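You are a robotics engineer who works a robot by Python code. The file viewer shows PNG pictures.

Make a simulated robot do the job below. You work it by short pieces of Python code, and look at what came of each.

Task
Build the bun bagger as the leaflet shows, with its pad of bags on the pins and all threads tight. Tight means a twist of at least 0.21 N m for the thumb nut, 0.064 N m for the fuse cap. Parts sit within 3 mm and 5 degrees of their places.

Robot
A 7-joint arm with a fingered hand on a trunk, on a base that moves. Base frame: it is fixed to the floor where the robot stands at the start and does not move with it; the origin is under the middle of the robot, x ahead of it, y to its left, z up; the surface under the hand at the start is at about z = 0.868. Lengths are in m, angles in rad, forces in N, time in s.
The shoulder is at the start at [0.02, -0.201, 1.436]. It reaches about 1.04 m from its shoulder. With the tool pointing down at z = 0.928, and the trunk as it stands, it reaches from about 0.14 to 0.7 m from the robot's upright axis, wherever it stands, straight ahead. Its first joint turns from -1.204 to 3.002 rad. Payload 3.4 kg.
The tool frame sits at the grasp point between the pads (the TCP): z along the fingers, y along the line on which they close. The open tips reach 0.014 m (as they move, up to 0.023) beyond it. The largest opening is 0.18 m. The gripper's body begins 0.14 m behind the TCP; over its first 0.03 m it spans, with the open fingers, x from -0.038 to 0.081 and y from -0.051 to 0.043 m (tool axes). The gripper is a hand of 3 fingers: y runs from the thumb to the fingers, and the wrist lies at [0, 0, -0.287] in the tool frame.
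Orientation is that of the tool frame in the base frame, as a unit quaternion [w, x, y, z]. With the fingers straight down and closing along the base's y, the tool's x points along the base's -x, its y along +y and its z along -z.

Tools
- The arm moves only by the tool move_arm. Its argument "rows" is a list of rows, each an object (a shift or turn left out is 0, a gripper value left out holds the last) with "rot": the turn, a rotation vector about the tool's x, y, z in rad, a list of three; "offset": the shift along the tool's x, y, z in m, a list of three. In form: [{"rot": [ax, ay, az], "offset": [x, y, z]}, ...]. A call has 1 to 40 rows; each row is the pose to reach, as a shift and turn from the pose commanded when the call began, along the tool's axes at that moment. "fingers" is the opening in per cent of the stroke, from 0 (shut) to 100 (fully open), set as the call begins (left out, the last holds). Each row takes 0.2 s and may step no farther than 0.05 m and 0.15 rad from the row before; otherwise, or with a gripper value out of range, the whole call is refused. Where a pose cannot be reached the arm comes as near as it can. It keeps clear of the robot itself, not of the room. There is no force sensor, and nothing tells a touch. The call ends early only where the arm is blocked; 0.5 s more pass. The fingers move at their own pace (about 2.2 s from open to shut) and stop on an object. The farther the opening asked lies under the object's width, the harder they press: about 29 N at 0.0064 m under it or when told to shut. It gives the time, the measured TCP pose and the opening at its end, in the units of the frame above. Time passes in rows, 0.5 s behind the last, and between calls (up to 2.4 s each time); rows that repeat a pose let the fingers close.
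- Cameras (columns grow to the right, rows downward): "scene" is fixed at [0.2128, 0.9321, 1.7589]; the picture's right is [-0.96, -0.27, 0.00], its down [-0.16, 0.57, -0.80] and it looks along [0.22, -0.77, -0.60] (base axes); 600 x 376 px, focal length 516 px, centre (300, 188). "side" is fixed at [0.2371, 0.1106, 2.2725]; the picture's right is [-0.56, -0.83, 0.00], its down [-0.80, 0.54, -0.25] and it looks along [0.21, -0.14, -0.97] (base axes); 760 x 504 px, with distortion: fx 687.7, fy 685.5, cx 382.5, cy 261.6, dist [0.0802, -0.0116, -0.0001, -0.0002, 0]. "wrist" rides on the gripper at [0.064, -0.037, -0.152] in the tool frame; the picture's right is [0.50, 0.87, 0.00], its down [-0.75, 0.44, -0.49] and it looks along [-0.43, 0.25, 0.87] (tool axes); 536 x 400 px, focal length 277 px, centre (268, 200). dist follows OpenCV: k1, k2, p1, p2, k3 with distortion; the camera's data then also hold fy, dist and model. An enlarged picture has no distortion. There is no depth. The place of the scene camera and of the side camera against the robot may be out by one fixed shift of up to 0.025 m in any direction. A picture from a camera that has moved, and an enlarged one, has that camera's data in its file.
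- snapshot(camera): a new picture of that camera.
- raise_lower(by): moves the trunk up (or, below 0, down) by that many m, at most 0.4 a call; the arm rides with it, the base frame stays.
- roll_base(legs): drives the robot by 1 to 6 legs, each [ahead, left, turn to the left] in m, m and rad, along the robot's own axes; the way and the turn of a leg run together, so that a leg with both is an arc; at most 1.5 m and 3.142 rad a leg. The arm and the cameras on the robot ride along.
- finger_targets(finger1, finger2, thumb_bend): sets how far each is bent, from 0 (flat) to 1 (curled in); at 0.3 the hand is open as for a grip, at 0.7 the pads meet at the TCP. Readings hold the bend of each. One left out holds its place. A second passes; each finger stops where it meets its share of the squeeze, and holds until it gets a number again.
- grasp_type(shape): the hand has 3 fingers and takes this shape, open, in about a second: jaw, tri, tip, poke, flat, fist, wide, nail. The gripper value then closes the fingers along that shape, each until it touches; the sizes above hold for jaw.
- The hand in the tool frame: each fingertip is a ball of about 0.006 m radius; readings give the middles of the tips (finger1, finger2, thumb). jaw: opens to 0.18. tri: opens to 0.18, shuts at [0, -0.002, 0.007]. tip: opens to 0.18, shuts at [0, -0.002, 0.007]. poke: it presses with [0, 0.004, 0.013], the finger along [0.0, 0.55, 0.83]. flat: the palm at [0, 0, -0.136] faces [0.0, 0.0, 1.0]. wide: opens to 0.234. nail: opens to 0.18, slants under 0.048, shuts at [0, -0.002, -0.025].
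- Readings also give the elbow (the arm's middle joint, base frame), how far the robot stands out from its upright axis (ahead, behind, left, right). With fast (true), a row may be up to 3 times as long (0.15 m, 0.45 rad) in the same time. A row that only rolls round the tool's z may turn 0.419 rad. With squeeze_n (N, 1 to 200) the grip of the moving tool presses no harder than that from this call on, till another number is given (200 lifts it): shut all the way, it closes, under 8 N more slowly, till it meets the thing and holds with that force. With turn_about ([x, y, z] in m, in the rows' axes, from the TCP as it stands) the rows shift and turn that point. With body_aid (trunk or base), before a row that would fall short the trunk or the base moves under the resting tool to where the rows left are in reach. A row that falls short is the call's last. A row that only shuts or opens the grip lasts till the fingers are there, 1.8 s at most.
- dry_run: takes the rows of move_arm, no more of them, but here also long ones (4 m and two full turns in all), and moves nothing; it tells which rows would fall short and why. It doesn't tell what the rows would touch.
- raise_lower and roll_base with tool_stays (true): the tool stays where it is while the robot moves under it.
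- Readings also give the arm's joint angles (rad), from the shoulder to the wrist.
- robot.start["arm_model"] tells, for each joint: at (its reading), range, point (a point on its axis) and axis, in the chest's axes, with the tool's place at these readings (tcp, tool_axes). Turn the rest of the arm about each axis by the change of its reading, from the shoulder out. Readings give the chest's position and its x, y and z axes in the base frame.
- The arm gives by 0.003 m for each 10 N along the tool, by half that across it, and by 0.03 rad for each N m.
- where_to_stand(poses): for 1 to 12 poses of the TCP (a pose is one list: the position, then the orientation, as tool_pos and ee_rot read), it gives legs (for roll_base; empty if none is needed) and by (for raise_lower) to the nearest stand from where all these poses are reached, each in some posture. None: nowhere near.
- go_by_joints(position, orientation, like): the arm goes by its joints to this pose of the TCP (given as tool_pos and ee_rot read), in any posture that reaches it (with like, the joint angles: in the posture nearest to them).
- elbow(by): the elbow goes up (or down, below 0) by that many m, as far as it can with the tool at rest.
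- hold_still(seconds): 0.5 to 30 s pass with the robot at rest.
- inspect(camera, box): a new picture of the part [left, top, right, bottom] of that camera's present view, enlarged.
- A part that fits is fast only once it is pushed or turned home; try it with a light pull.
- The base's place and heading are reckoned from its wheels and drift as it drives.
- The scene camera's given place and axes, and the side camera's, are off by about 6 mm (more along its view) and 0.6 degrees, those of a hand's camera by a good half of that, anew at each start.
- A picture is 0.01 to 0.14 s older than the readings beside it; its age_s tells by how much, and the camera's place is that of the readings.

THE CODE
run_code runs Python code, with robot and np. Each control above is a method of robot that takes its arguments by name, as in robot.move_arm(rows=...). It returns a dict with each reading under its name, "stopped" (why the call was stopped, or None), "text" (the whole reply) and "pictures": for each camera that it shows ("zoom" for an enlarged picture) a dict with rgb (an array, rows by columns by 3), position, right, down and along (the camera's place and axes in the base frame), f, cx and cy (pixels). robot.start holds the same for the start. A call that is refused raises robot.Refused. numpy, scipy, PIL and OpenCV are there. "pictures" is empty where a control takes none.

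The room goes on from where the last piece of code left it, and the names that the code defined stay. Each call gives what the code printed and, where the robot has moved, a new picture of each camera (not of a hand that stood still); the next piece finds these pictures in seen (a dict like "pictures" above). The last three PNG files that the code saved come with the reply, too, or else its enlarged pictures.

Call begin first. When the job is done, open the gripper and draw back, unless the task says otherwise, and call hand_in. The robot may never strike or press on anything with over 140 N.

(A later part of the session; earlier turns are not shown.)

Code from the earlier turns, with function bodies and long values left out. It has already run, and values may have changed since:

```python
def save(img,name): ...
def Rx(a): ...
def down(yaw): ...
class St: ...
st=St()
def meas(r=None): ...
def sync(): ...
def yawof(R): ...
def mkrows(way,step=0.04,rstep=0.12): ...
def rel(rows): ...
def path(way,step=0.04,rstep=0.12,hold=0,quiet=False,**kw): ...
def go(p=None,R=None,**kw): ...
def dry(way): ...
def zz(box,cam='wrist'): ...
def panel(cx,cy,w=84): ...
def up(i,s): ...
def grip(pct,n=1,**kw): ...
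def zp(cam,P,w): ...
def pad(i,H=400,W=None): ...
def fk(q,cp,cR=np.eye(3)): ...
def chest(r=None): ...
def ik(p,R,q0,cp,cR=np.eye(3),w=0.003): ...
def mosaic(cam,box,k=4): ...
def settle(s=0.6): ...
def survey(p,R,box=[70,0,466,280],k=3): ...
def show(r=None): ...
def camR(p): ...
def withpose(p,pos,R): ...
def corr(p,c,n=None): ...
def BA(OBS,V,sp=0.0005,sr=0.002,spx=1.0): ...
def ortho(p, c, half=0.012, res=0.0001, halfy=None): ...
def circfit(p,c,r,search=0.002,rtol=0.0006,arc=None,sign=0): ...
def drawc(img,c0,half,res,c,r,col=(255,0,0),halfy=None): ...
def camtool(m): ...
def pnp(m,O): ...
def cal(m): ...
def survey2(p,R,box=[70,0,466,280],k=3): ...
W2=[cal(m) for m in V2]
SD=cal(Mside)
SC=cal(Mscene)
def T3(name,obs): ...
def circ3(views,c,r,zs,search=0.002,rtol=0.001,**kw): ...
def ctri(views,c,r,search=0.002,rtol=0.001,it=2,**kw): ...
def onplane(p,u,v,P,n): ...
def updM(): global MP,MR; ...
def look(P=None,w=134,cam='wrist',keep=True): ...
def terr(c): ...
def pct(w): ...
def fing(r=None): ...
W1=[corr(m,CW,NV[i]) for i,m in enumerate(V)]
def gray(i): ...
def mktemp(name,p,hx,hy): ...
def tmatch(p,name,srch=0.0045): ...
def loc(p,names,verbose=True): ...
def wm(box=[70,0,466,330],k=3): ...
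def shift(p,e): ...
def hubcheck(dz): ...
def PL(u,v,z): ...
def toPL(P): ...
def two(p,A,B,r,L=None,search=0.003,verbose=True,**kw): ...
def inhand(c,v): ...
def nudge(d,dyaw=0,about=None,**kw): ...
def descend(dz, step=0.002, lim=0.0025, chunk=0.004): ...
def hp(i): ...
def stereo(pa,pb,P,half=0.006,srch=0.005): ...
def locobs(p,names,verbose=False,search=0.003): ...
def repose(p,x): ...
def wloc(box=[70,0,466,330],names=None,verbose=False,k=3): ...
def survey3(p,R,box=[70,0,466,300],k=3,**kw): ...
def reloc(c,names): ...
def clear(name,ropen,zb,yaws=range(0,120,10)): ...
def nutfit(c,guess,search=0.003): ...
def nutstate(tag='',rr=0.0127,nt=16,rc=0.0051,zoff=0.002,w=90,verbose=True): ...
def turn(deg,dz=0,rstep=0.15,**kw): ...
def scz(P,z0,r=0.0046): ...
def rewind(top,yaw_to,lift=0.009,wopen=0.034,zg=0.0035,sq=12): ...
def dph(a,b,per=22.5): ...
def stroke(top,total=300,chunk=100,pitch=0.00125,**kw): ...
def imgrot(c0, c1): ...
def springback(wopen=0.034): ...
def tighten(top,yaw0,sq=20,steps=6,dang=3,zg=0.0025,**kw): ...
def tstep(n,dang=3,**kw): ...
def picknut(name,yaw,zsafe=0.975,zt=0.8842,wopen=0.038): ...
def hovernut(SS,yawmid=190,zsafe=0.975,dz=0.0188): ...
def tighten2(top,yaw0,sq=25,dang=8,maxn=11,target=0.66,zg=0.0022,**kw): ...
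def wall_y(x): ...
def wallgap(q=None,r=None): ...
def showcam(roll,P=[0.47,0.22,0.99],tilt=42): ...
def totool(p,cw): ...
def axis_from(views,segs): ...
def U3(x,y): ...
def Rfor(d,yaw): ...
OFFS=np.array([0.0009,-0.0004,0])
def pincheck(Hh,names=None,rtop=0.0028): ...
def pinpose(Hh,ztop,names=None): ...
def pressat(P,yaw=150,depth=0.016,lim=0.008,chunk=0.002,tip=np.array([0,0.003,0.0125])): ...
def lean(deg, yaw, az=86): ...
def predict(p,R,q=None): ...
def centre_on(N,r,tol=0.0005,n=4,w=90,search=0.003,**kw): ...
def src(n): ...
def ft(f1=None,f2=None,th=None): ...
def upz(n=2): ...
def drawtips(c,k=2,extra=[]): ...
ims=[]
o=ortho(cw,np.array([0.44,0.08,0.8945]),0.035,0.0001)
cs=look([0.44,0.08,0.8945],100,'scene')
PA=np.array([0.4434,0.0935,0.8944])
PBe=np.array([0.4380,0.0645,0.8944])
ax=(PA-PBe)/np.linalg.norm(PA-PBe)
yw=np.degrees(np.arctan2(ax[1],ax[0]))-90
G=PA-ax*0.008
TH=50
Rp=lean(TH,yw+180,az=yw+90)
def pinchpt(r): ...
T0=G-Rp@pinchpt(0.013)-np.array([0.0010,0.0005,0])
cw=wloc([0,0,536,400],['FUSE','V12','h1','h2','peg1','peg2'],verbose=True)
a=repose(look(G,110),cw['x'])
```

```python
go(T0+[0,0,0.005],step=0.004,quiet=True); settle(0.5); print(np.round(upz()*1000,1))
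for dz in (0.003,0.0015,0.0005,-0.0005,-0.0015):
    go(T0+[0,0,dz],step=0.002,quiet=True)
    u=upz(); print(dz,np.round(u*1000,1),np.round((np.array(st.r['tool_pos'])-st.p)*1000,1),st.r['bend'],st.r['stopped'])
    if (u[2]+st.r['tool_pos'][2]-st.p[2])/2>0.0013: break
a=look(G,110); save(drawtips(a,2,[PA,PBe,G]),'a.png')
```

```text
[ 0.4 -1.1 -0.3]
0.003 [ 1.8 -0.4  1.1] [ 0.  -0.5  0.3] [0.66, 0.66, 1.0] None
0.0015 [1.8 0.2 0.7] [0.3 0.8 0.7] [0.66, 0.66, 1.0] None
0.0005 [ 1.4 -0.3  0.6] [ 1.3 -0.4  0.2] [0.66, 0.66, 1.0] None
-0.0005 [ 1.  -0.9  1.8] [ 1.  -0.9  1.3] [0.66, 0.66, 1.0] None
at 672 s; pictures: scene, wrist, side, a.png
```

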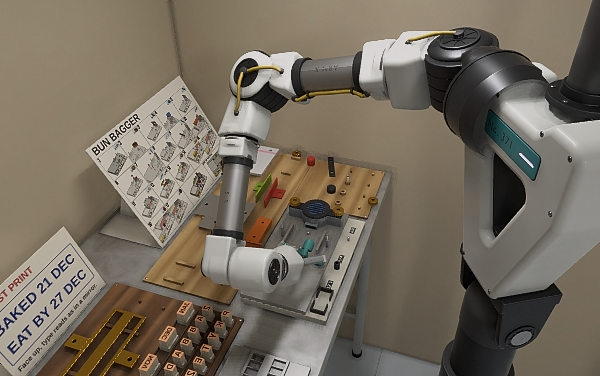

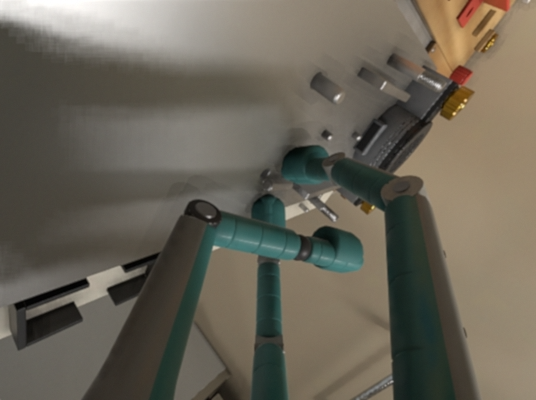

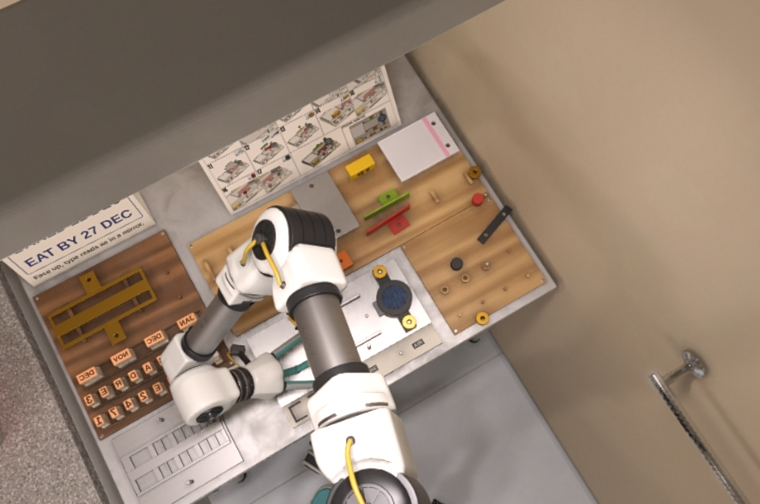

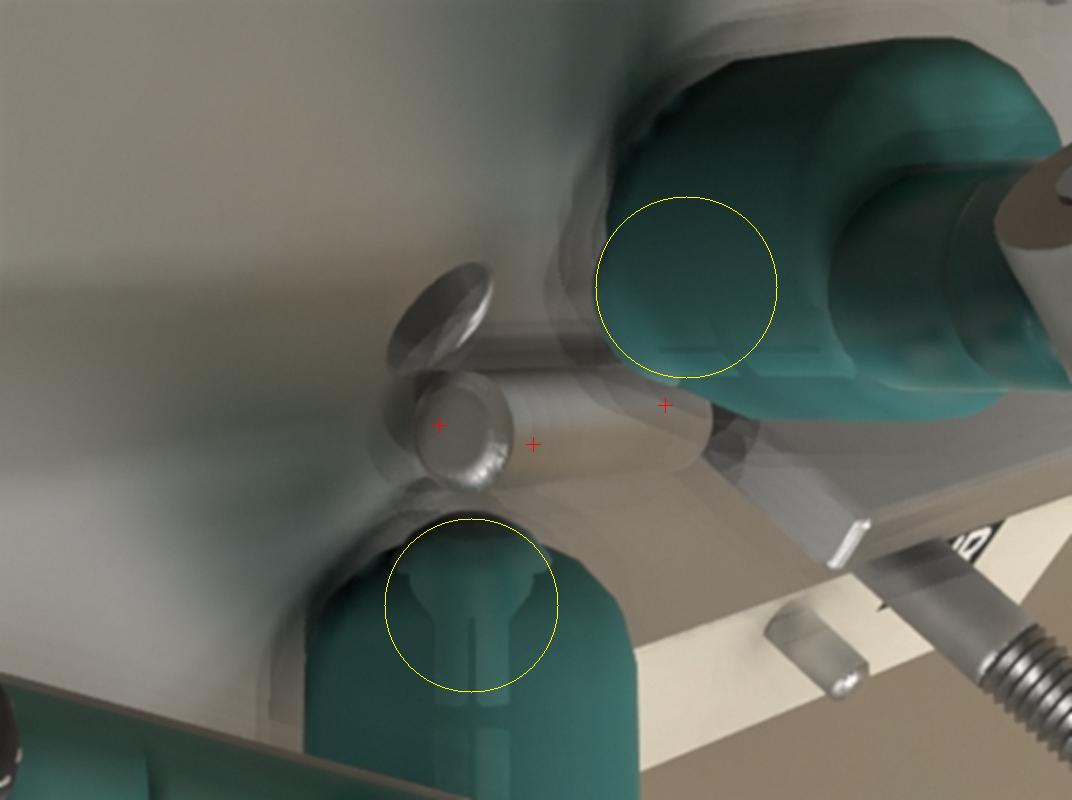

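```python
go(st.p+[0,0,0.0018],quiet=True,squeeze_n=8)
ft(0.70,0.70,None); 
a=look(G,110); im1=drawtips(a,1.5); print(np.round(upz()*1000,1))
settle(0.6); print(st.r['bend'],np.round(np.array(st.r['fingertips'])*1000,1).tolist())
a=look(G,110); im2=drawtips(a,1.5); print(np.round(upz()*1000,1))
go(st.p+[0,0,0.006],step=0.002,quiet=True); print(st.r['bend'],np.round(np.array(st.r['fingertips'])*1000,1).tolist())
a=look(G+[0,0,0.005],110); im3=drawtips(a,1.5)
save(np.hstack([im1,im2]),'a.png'); save(im3,'b.png')
```

```text
bend [0.67, 0.67, 1.0] [[9.7, 7.3, 8.5], [-10.7, 7.0, 9.2], [0.5, 52.7, -37.7]] None
[ 0.6 -0.8  1.7]
[0.68, 0.67, 1.0] [[9.1, 5.9, 8.9], [-8.5, 5.8, 9.5], [0.5, 52.7, -37.7]]
[ 0.5 -1.   2.1]
[0.7, 0.69, 1.0] [[4.6, 6.4, 6.8], [-8.7, 1.3, 8.6], [0.5, 52.7, -37.7]]
at 675 s; pictures: scene, wrist, side, a.png, b.png
```

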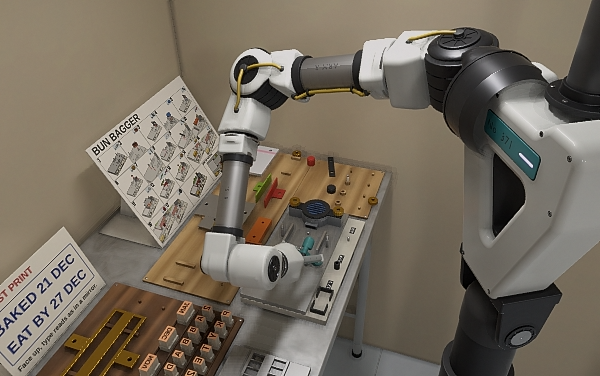

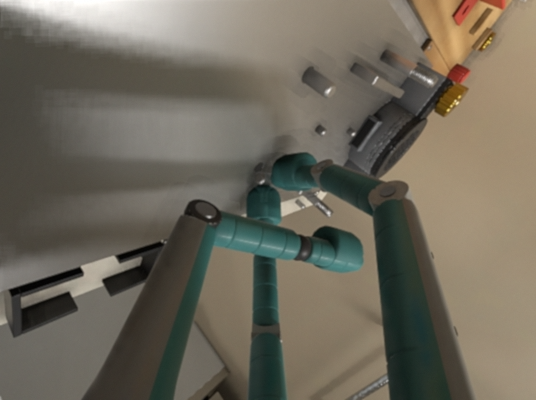

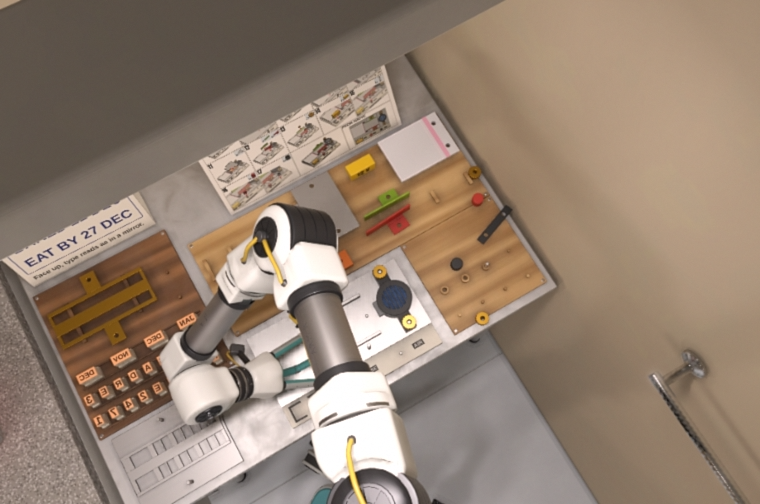

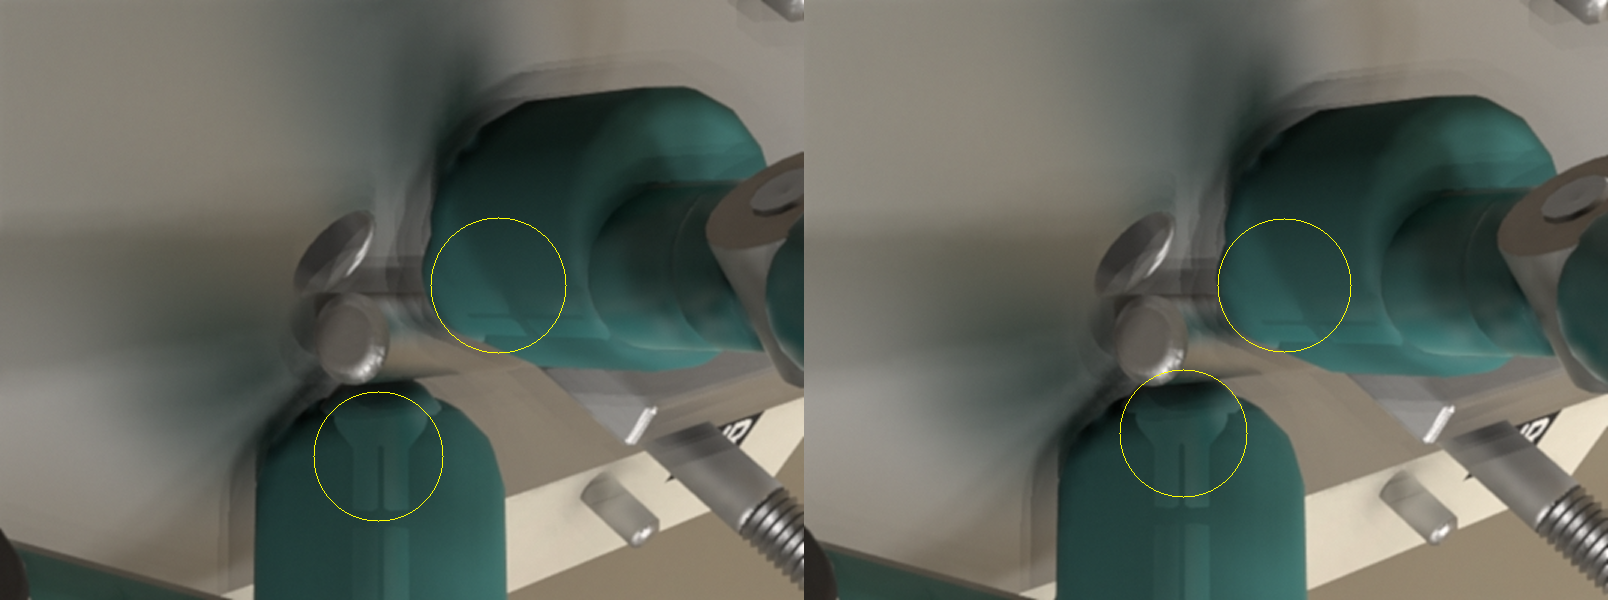

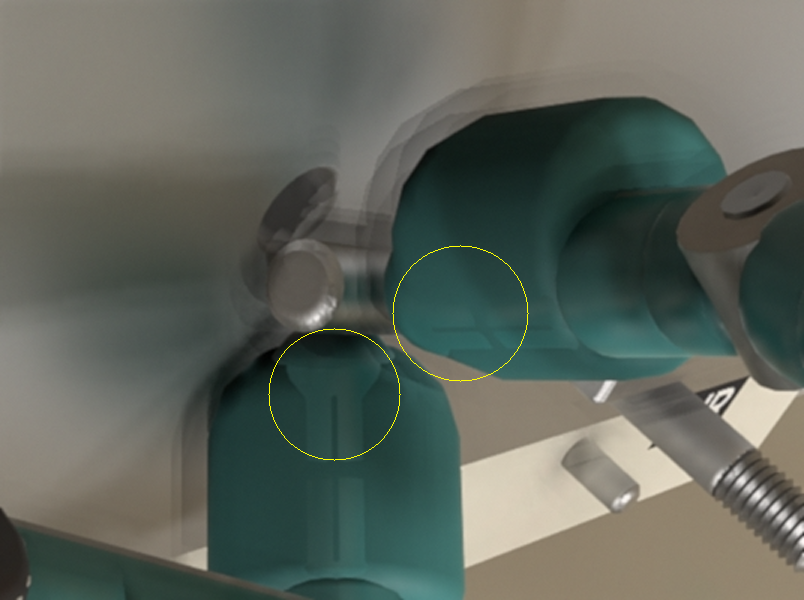

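```python
go(st.p+[0,0,0.02],step=0.01,quiet=True,squeeze_n=200)
ft(0.55,0.55,None)
go([0.45,0.13,0.975],down(150),rstep=0.12,quiet=True)
ft(None,None,0.55)
r=robot.grasp_type(shape='nail'); st.r=r; print(r['text'])
ims=[]
for w in (0.08,0.048,0.035,0.02,0.01,0.0):
    grip(pct(w),1); settle(0.5); print(w,st.r['width'],st.r['bend'],np.round(np.array(st.r['fingertips'])*1000,1).tolist())
    if w in (0.048,0.02,0.0): ims.append(np.vstack([look(st.p+[0,0,0.035],90,'scene')['rgb'][:,:536],look(st.p+[0,0,0.025],200)['rgb']]))
save(np.hstack(ims),'a.png')
```

```text
bend [0.55, 0.55, 1.0] [[33.5, 20.4, 7.3], [-34.1, 19.9, 7.4], [0.5, 52.7, -37.7]] None
bend [0.55, 0.55, 0.64] [[35.0, 19.7, 6.7], [-34.9, 20.5, 7.3], [0.1, -18.0, 6.7]] None
clock: 681.7
tool_pos: [0.4496, 0.1309, 0.9759]
ee_rot: [0.003, 0.966, -0.257, 0.0]
width: 0.1801
shape: nail
bend: [0.3, 0.3, 0.28]
fingertips: [[0.0847, 0.0483, 0.0074], [-0.0839, 0.0487, 0.008], [-0.0002, -0.0965, 0.0072]]
joint angles: [1.513, 1.585, -2.033, 2.285, -1.934, 1.194, 0.19]
elbow: [0.3752, -0.181, 1.4085]
trunk travel left (down, up): [-0.531, 0.011]
robot x, y, heading: [0.0717, 0.3193, 0.461]
stands out: [0.354, 0.277, 0.27, 0.667]
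chest position: [0.0778, 0.3153, 1.4245]
chest axes: [[0.8927, 0.4506, -0.0009], [-0.4506, 0.8927, 0.0057], [0.0034, -0.0047, 1.0]]
0.08 0.0799 [0.52, 0.52, 0.53] [[39.8, 22.8, 7.3], [-39.5, 23.4, 7.1], [-0.9, -46.9, 7.9]]
0.048 0.0481 [0.64, 0.64, 0.48] [[25.4, 15.0, -24.2], [-26.0, 14.3, -24.8], [-0.3, -30.1, -24.6]]
0.035 0.0344 [0.67, 0.67, 0.48] [[21.5, 11.7, -24.1], [-20.6, 12.2, -24.6], [0.4, -23.0, -24.7]]
0.02 0.0201 [0.71, 0.71, 0.48] [[13.1, 8.2, -25.8], [-13.6, 7.5, -25.1], [0.3, -16.3, -24.9]]
0.01 0.0107 [0.73, 0.73, 0.48] [[9.9, 6.0, -24.3], [-8.8, 5.1, -25.1], [-0.2, -12.1, -24.9]]
0.0 0.0001 [0.75, 0.75, 0.5] [[4.1, 1.8, -26.1], [-4.3, 3.6, -26.1], [0.3, -3.2, -27.3]]
at 694 s; pictures: scene, wrist, side, a.png
```

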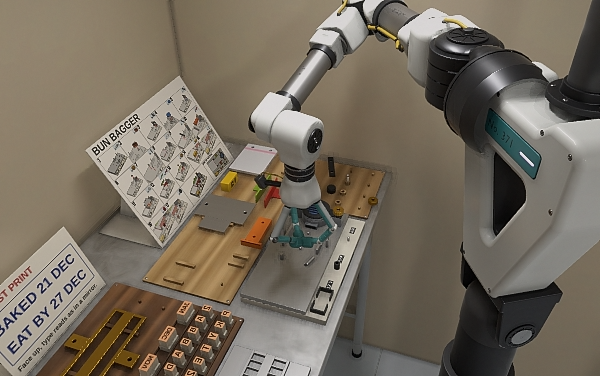

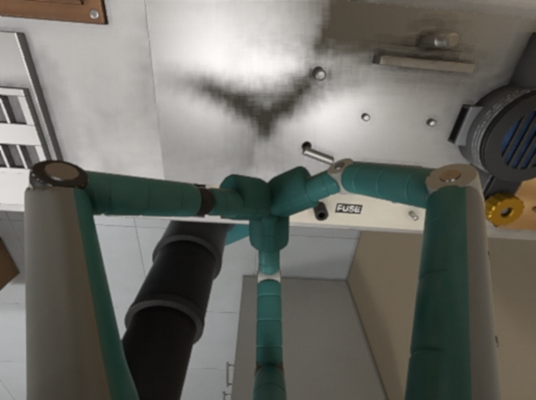

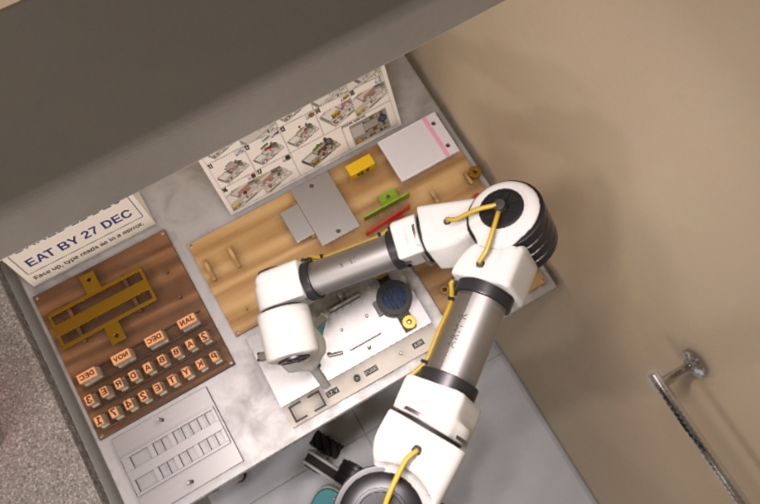

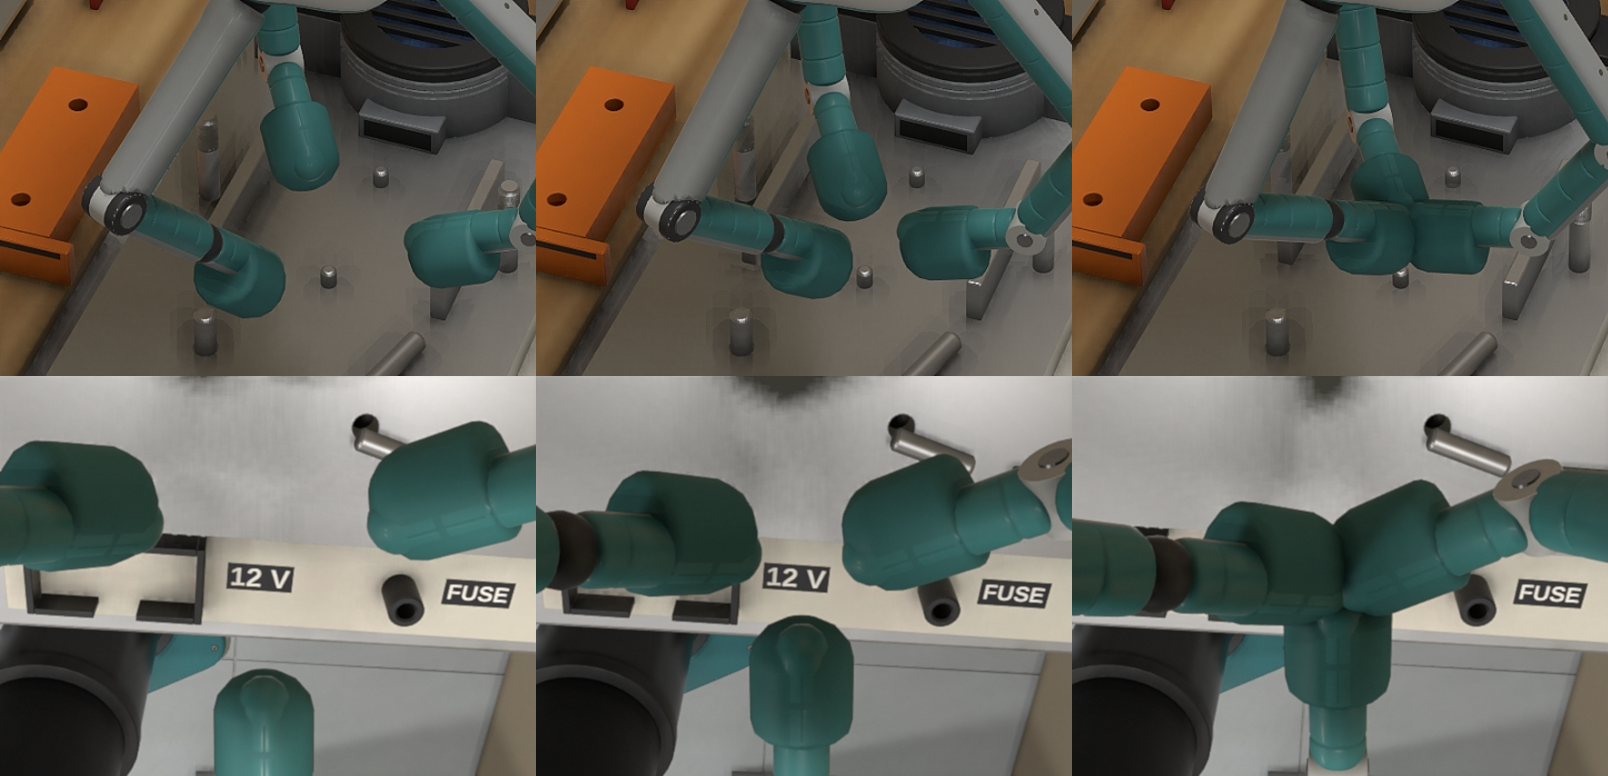

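```python
grip(pct(0.02),1)
go([0.465,0.135,0.93],quiet=True); settle(0.8)
cw=wloc([0,0,536,330],['FUSE','V12','h1','h2','peg1','peg2','s2','s1'])
save(ortho(cw,np.array([0.44,0.08,0.8945]),0.035,0.0001),'a.png')
go([0.47,0.155,0.888],step=0.015,quiet=True); settle(0.5); print(np.round(upz()*1000,1))
z=0.888
while z>0.868:
    z-=0.0015; go([0.47,0.155,z],step=0.002,quiet=True); u=upz(); tips=np.array(st.r['fingertips'])
    print('%.4f'%z,np.round(u*1000,1),np.round((np.array(st.r['tool_pos'])-st.p)*1000,1),np.round(tips[:,2]*1000,1),st.r['width'])
    if (u[2]+st.r['tool_pos'][2]-st.p[2])/2>0.0017: break
b=look([0.47,0.155,0.895],60,'scene'); save(up(b['rgb'],1.5),'b.png')
go(st.p+[0,0,0.02],step=0.01,quiet=True)
```

```text
loc [ 1.   -0.03  1.46] [0.   0.03 0.04] ['FUSE', 'peg2'] | true tool - cmd [ 0.84 -1.46 -0.25] [-0.22  0.02  0.25]
[ 0.9 -2.4 -1.2]
0.8865 [1.4 0.  0.5] [ 0.3  0.4 -0.2] [-24.7 -25.2 -25.1] 0.0204
0.8850 [ 0.2 -0.8 -0.2] [0.1 0.3 0.5] [-24.7 -25.2 -25.1] 0.0204
0.8835 [ 0.3 -1.4  0.8] [-0.4 -0.4 -1.2] [-24.7 -25.2 -25.1] 0.0204
0.8820 [ 1.7 -0.9  0.6] [-0.4 -0.1 -0.2] [-24.7 -25.2 -25.1] 0.0204
0.8805 [-0.3 -1.6  1. ] [ 0.6 -0.5  1.3] [-24.7 -25.2 -25.1] 0.0204
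0.8790 [ 1.5 -0.6  0.7] [ 0.3 -0.6  0.1] [-24.7 -25.2 -25.1] 0.0204
0.8775 [ 0.4 -1.6  0.6] [-0.2 -0.8  0.5] [-24.7 -25.2 -25.1] 0.0204
0.8760 [ 1.1 -0.3 -0.1] [ 0.7 -0.1  0.3] [-24.7 -25.2 -25.1] 0.0204
0.8745 [ 0.3 -0.5  0.3] [0.5 0.  0.3] [-24.7 -25.2 -25.1] 0.0204
0.8730 [ 1.2 -1.7  1.7] [-1.1  0.  -0.3] [-24.7 -25.2 -25.1] 0.0202
0.8715 [ 0.9 -0.6  1.4] [0.1 0.7 1.7] [-24.7 -25.2 -25.1] 0.0205
0.8700 [ 1.3 -0.1  2.6] [0.2 0.9 2.9] [-24.7 -25.2 -26.2] 0.0206
at 705 s; pictures: scene, wrist, side, a.png, b.png
```

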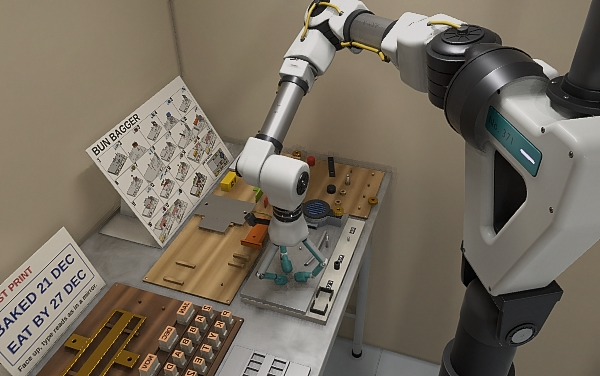

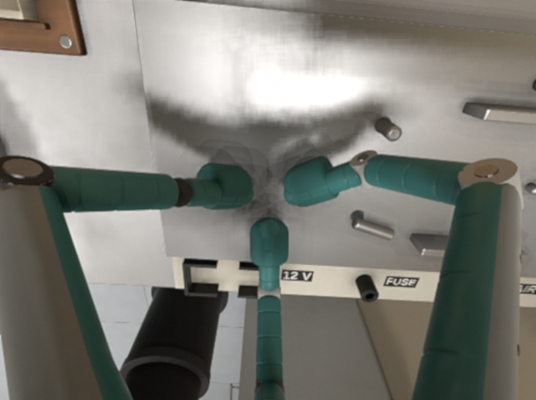

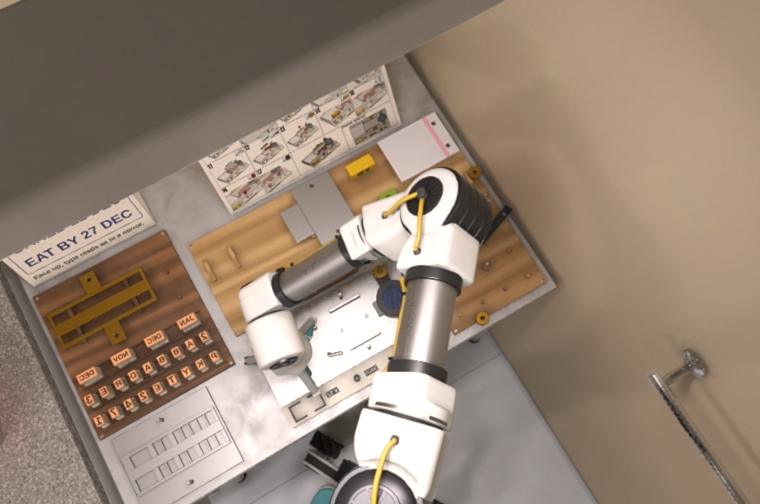

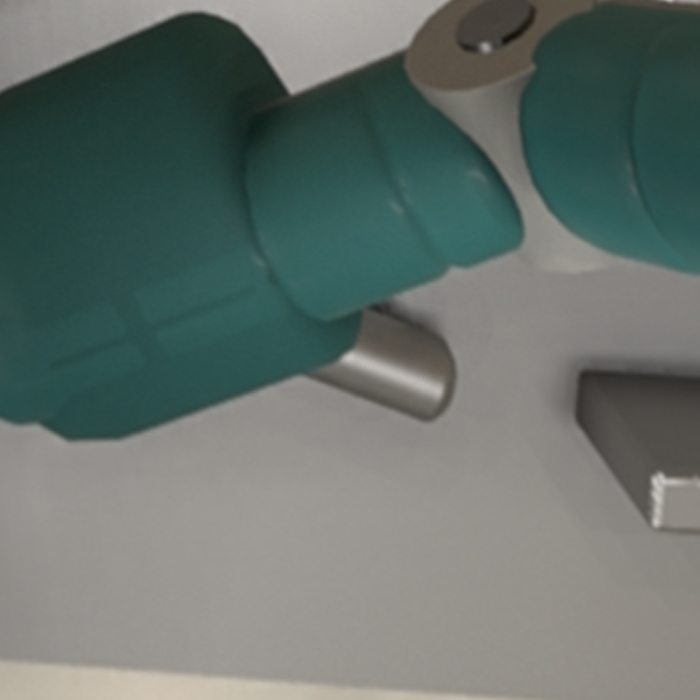

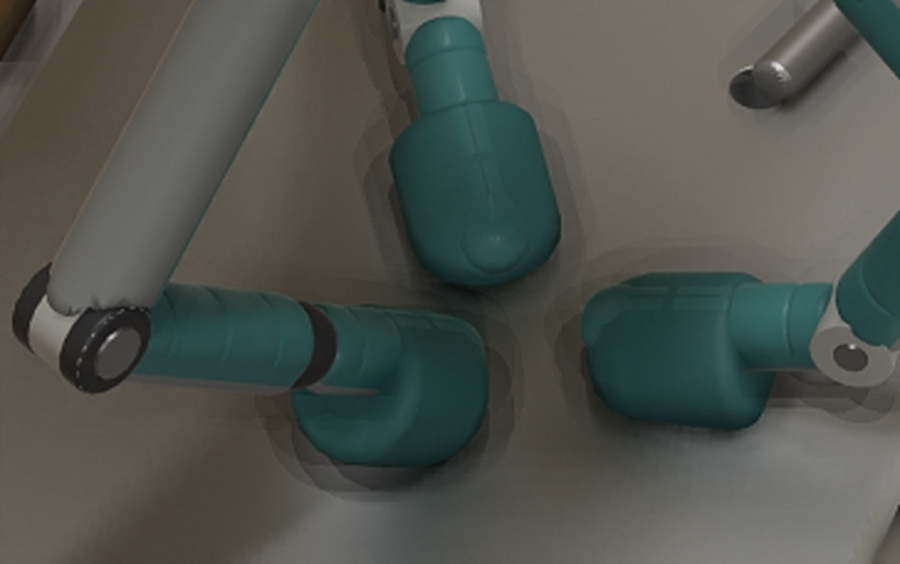

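```python
go([0.47,0.16,0.95],step=0.02,quiet=True)
def tryp(name,P,az,tilts=(55,62,70)):
    for t in tilts:
        out=[]
        for roll in (0,120,240):
            yaw=az-90+roll; R=lean(t,yaw,az)
            y0=150; dy=(yaw-y0+180)%360-180
            way=[(np.array([P[0],P[1],0.97]),down(y0+dy/2)),(np.array([P[0],P[1],0.97]),down(yaw)),(np.array(P)+[0,0,0.03],R),(np.array(P),R)]
            tx=robot.dry_run(rows=rel(way))['text']
            out.append('ok' if 'every row' in tx else tx.split('\n')[0][18:90])
        print(name,t,out)
tryp('far rail from -x',PL(0.038,0.11,0.9124),175.4)
tryp('near rail from +x',PL(-0.038,0.11,0.9124),-4.6)
tryp('+y edge',PL(0.0,0.295,0.8944),85.4)
tryp('-x edge',PL(-0.082,0.18,0.8944),175.4)
tryp('grille from +y',PL(0.0,0.04,0.934),85.4)
c=wloc([0,0,536,330],['FUSE','V12','h1','peg1','peg2','s2','s1'])
save(ortho(c,np.array([0.44,0.08,0.8945]),0.035,0.0001),'a.png')
cs=look([0.44,0.08,0.8945],100,'scene'); save(ortho(cs,np.array([0.44,0.08,0.8945]),0.035,0.0001),'b.png')
```

```text
far rail from -x 55 ['ok', 'ok', 'row 2, 3, 4 (row 2: joint 7 at its end (1 is at the shoulder); short by ']
far rail from -x 62 ['ok', 'ok', 'row 2, 3, 4 (row 2: joint 7 at its end (1 is at the shoulder); short by ']
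far rail from -x 70 ['ok', 'ok', 'row 2, 3, 4 (row 2: joint 7 at its end (1 is at the shoulder); short by ']
near rail from +x 55 ['ok', 'ok', 'ok']
near rail from +x 62 ['ok', 'ok', 'ok']
near rail from +x 70 ['ok', 'ok', 'ok']
+y edge 55 ['row 3, 4 (row 3: joint 6, 7 at its end (1 is at the shoulder); short by ', 'ok', 'ok']
+y edge 62 ['row 3, 4 (row 3: joint 6, 7 at its end (1 is at the shoulder); short by ', 'ok', 'ok']
+y edge 70 ['row 3, 4 (row 3: joint 6, 7 at its end (1 is at the shoulder); short by ', 'ok', 'ok']
-x edge 55 ['row 3, 4 (row 3: joint 4 at its end (1 is at the shoulder); short by 0.0', 'row 3, 4 (row 3: joint 4 at its end (1 is at the shoulder); short by 0.0', 'row 3, 4 (row 3: joint 4 at its end (1 is at the shoulder); short by 0.0']
-x edge 62 ['row 3, 4 (row 3: joint 4 at its end (1 is at the shoulder); short by 0.0', 'row 3, 4 (row 3: joint 4 at its end (1 is at the shoulder); short by 0.0', 'row 3, 4 (row 3: joint 4 at its end (1 is at the shoulder); short by 0.0']
-x edge 70 ['row 3, 4 (row 3: joint 4 at its end (1 is at the shoulder); short by 0.0', 'row 3, 4 (row 3: joint 4 at its end (1 is at the shoulder); short by 0.0', 'row 3, 4 (row 3: joint 3, 4 at its end (1 is at the shoulder); short by ']
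grille from +y 55 ['ok', 'ok', 'ok']
grille from +y 62 ['row 3, 4 (row 3: joint 6, 7 at its end (1 is at the shoulder); short by ', 'ok', 'ok']
grille from +y 70 ['row 3, 4 (row 3: joint 6, 7 at its end (1 is at the shoulder); short by ', 'ok', 'ok']
loc [-0.71  0.12  0.2 ] [-0.01  0.04  0.06] ['FUSE', 'h1', 'peg1'] | true tool - cmd [ 1.19 -0.86  1.01] [-0.17  0.04  0.  ]
at 706 s; pictures: scene, wrist, side, a.png, b.png
```

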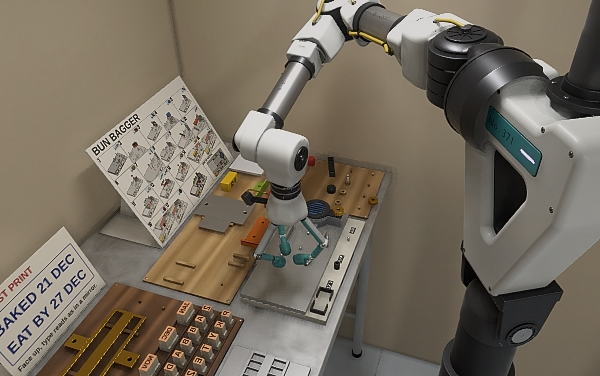

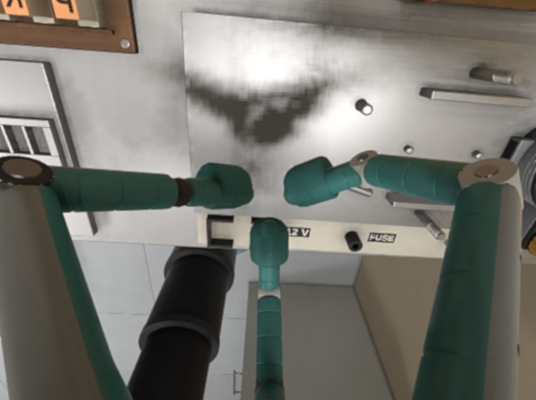

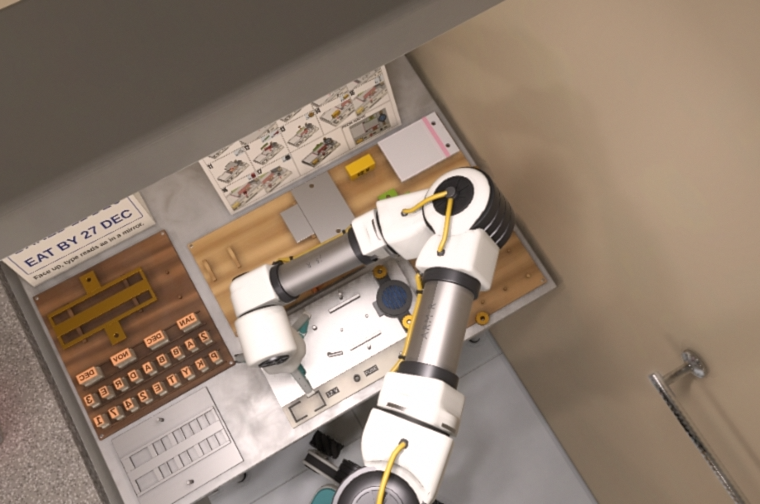

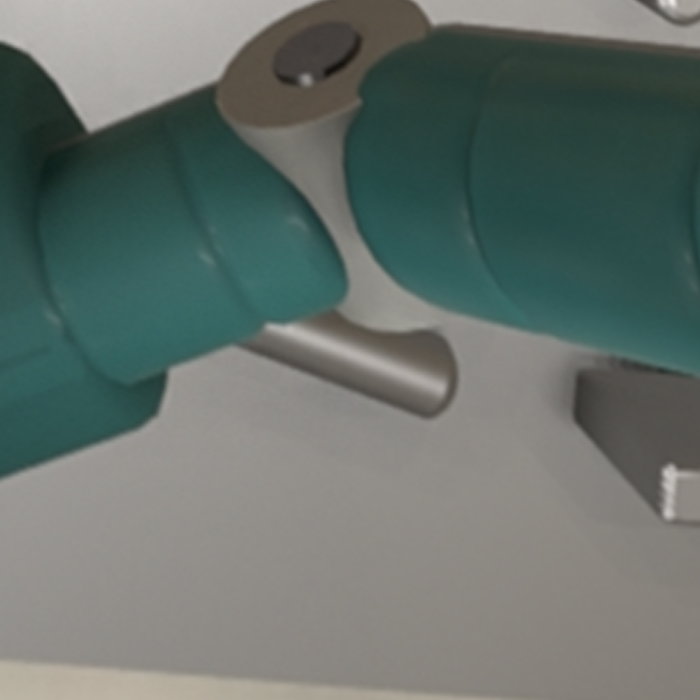

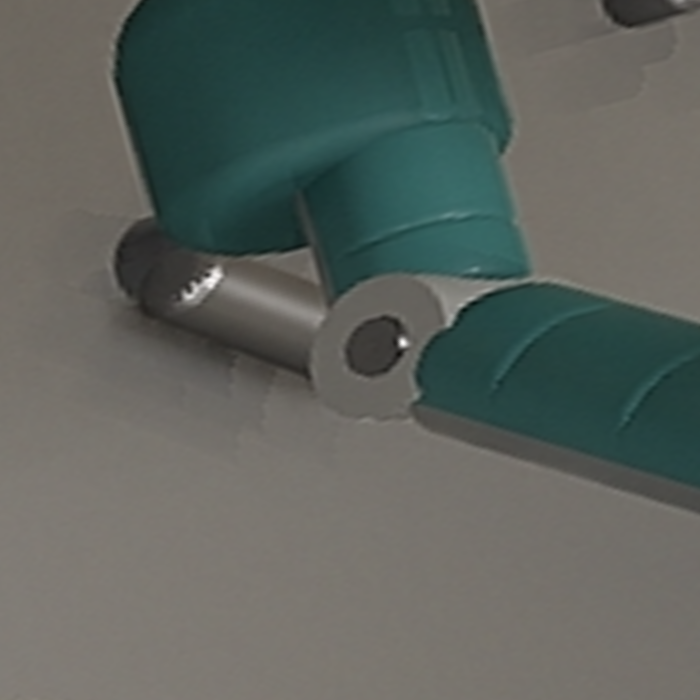

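```python
Cn=np.array([0.4428,0.0837,0.8944]); yp=69.3
R=down(yp); t=Cn-R@np.array([0,-0.0045,0])-OFFS
go([t[0],t[1],0.935],R,quiet=True,fingers=pct(0.04),rstep=0.15); settle(1)
c=wloc([0,0,536,330],['FUSE','V12','h1','peg1','peg2','s2','s1'])
save(ortho(c,Cn,0.025,0.0001),'a.png')
rc=PL(0.046,0.11,0.9085)
save(np.hstack([ortho(c,rc,0.025,0.0001),ortho(W1,rc,0.025,0.0001),ortho(W2,rc,0.025,0.0001),ortho(SD,rc,0.025,0.0001)]),'b.png'); print(rc)
```

```text
loc [ 0.5  -0.67 -1.06] [ 0.    0.03 -0.01] ['FUSE', 'h1', 'peg1', 's2'] | true tool - cmd [ 1.34 -0.82  0.75] [0.17 0.14 0.02]
Traceback (most recent call last):
  File "code113", line 7, in <module>
    save(np.hstack([ortho(c,rc,0.025,0.0001),ortho(W1,rc,0.025,0.0001),ortho(W2,rc,0.025,0.0001),ortho(SD,rc,0.025,0.0001)]),'b.png'); print(rc)
                                             ~~~~~^^^^^^^^^^^^^^^^^^^^
  File "code23", line 9, in ortho
    uv=proj(p,np.stack([X.ravel(),Y.ravel(),np.full(X.size,c[2])],1)).astype(np.float32)-0.5
       ~~~~^^^^^^^^^^^^^^^^^^^^^^^^^^^^^^^^^^^^^^^^^^^^^^^^^^^^^^^^^^
  File "code2", line 19, in proj
    P=np.atleast_2d(P)-np.array(p['position'])
                                ~^^^^^^^^^^^^
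TypeError: list indices must be integers or slices, not str
at 709 s; pictures: scene, wrist, side, a.png
```

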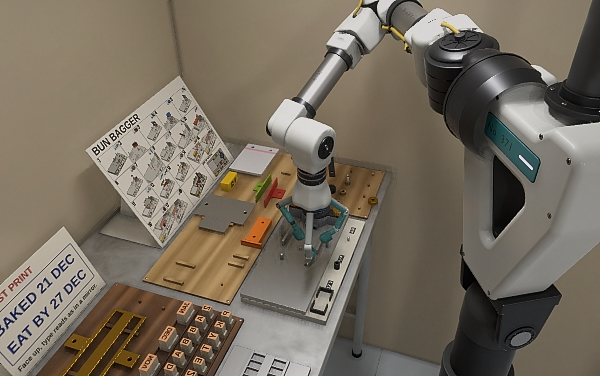

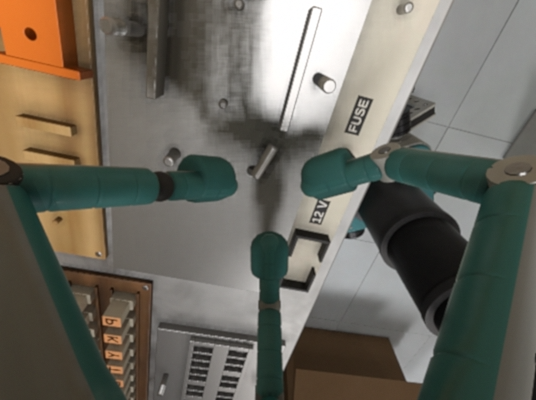

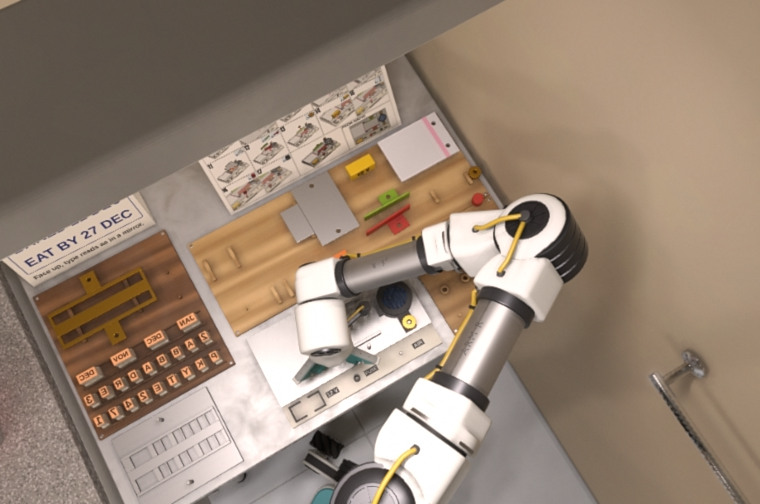

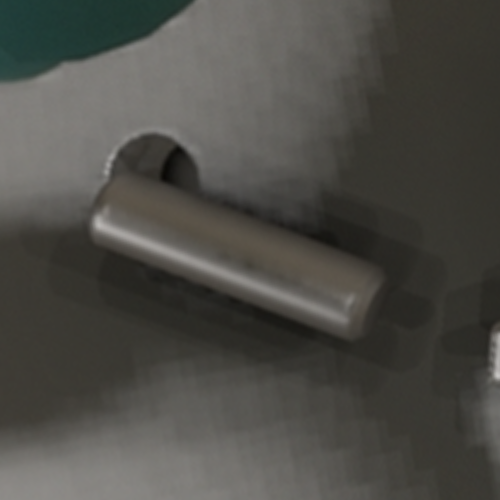

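```python
rc=PL(0.046,0.11,0.9085)
save(np.hstack([ortho(c,rc,0.025,0.0001),ortho(SD,rc,0.025,0.0001),ortho(SC,rc,0.025,0.0001)]),'b.png'); print(rc)
Cn=np.array([0.4423,0.0848,0.8944]); yp=69.5
R=down(yp); t=Cn-R@np.array([0,-0.0046,0])-np.array([0.0012,-0.0008,0])
go([t[0],t[1],0.895],R,quiet=True,fingers=pct(0.026),step=0.015)
go([t[0],t[1],0.877],step=0.006,quiet=True); go([t[0],t[1],0.8715],step=0.002,quiet=True); settle(0.4)
print(np.round(upz()*1000,1)); fing()
a=look(Cn,130); im1=drawtips(a,1.5)
grip(0,1,squeeze_n=5); settle(1.2); fing(); print(np.round(upz()*1000,1))
a=look(Cn,130); im2=drawtips(a,1.5)
go(st.p+[0,0,0.016],step=0.008,quiet=True); fing()
a=look(Cn+[0,0,0.016],130); im3=drawtips(a,1.5)
save(np.hstack([im1,im2]),'a.png'); save(im3,'c.png')
```

```text
[0.52155791 0.03451561 0.9085    ]
Traceback (most recent call last):
  File "code114", line 6, in <module>
    go([t[0],t[1],0.877],step=0.006,quiet=True); go([t[0],t[1],0.8715],step=0.002,quiet=True); settle(0.4)
                                                                                               ~~~~~~^^^^^
  File "code20", line 3, in settle
    st.r=robot.hold_still(seconds=s); return st.r
         ~~~~~~~~~~~~~~~~^^^^^^^^^^^
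Refused: 0.4 is not a number from 0.5 to 30
at 713 s; pictures: scene, wrist, side, b.png
```

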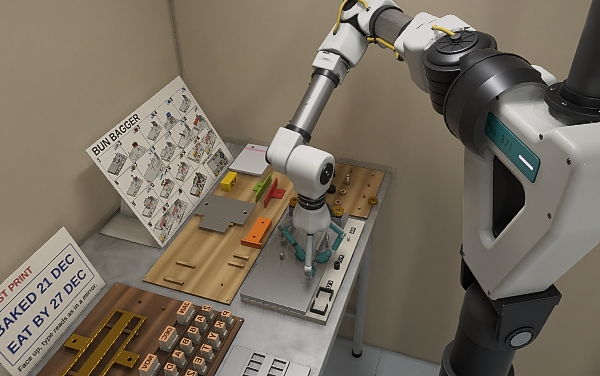

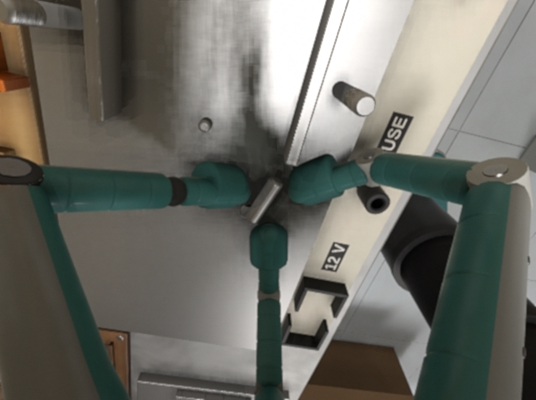

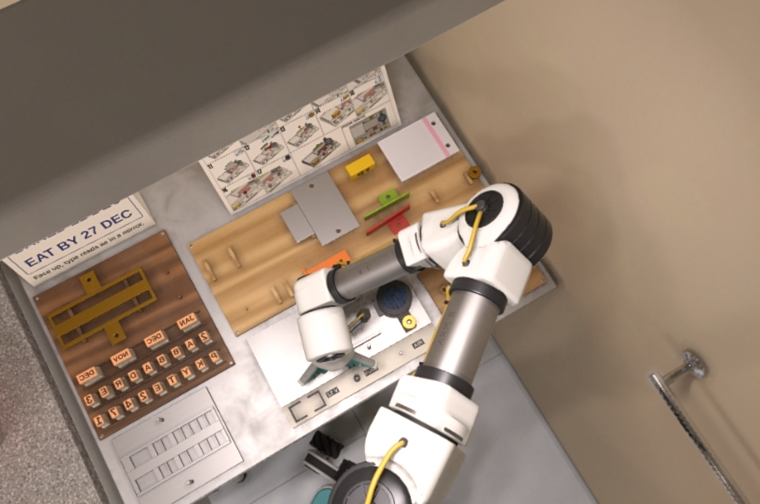

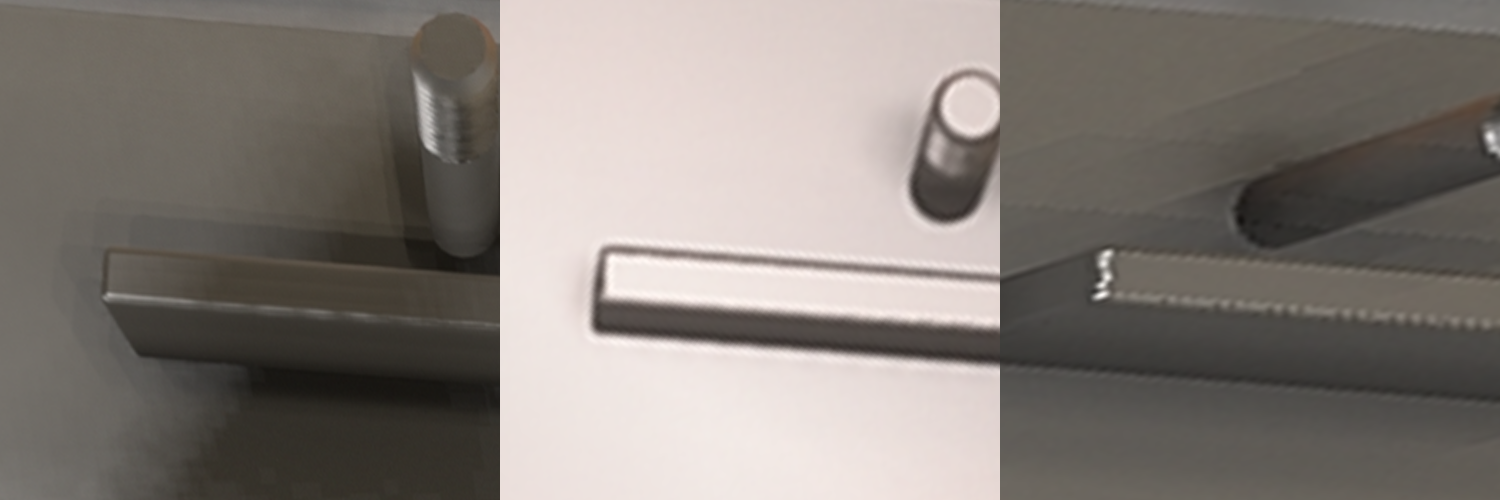

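```python
settle(0.5)
print(np.round(upz()*1000,1)); fing()
a=look(Cn,130); im1=drawtips(a,1.5)
grip(0,1,squeeze_n=5); settle(1.0); fing(); print(np.round(upz()*1000,1))
a=look(Cn,130); im2=drawtips(a,1.5)
go(st.p+[0,0,0.016],step=0.008,quiet=True); fing()
a=look(Cn+[0,0,0.016],130); im3=drawtips(a,1.5)
save(np.hstack([im1,im2]),'a.png'); save(im3,'c.png')
```

```text
[ 1.9 -1.4  1.8]
w 0.0262 bend [0.7, 0.7, 0.48] tips [[0.0174, 0.0108, -0.0249], [-0.0159, 0.0097, -0.0256], [-0.0001, -0.0188, -0.0256]]
w 0.009 bend [0.75, 0.74, 0.48] tips [[0.0035, 0.0039, -0.0264], [-0.0059, 0.004, -0.0259], [0.0003, -0.0114, -0.0258]]
[ 1.5 -0.1  1. ]
w 0.0086 bend [0.75, 0.74, 0.48] tips [[0.0035, 0.0039, -0.0264], [-0.0059, 0.004, -0.0259], [0.0003, -0.0114, -0.0258]]
at 716 s; pictures: scene, wrist, side, a.png, c.png
```

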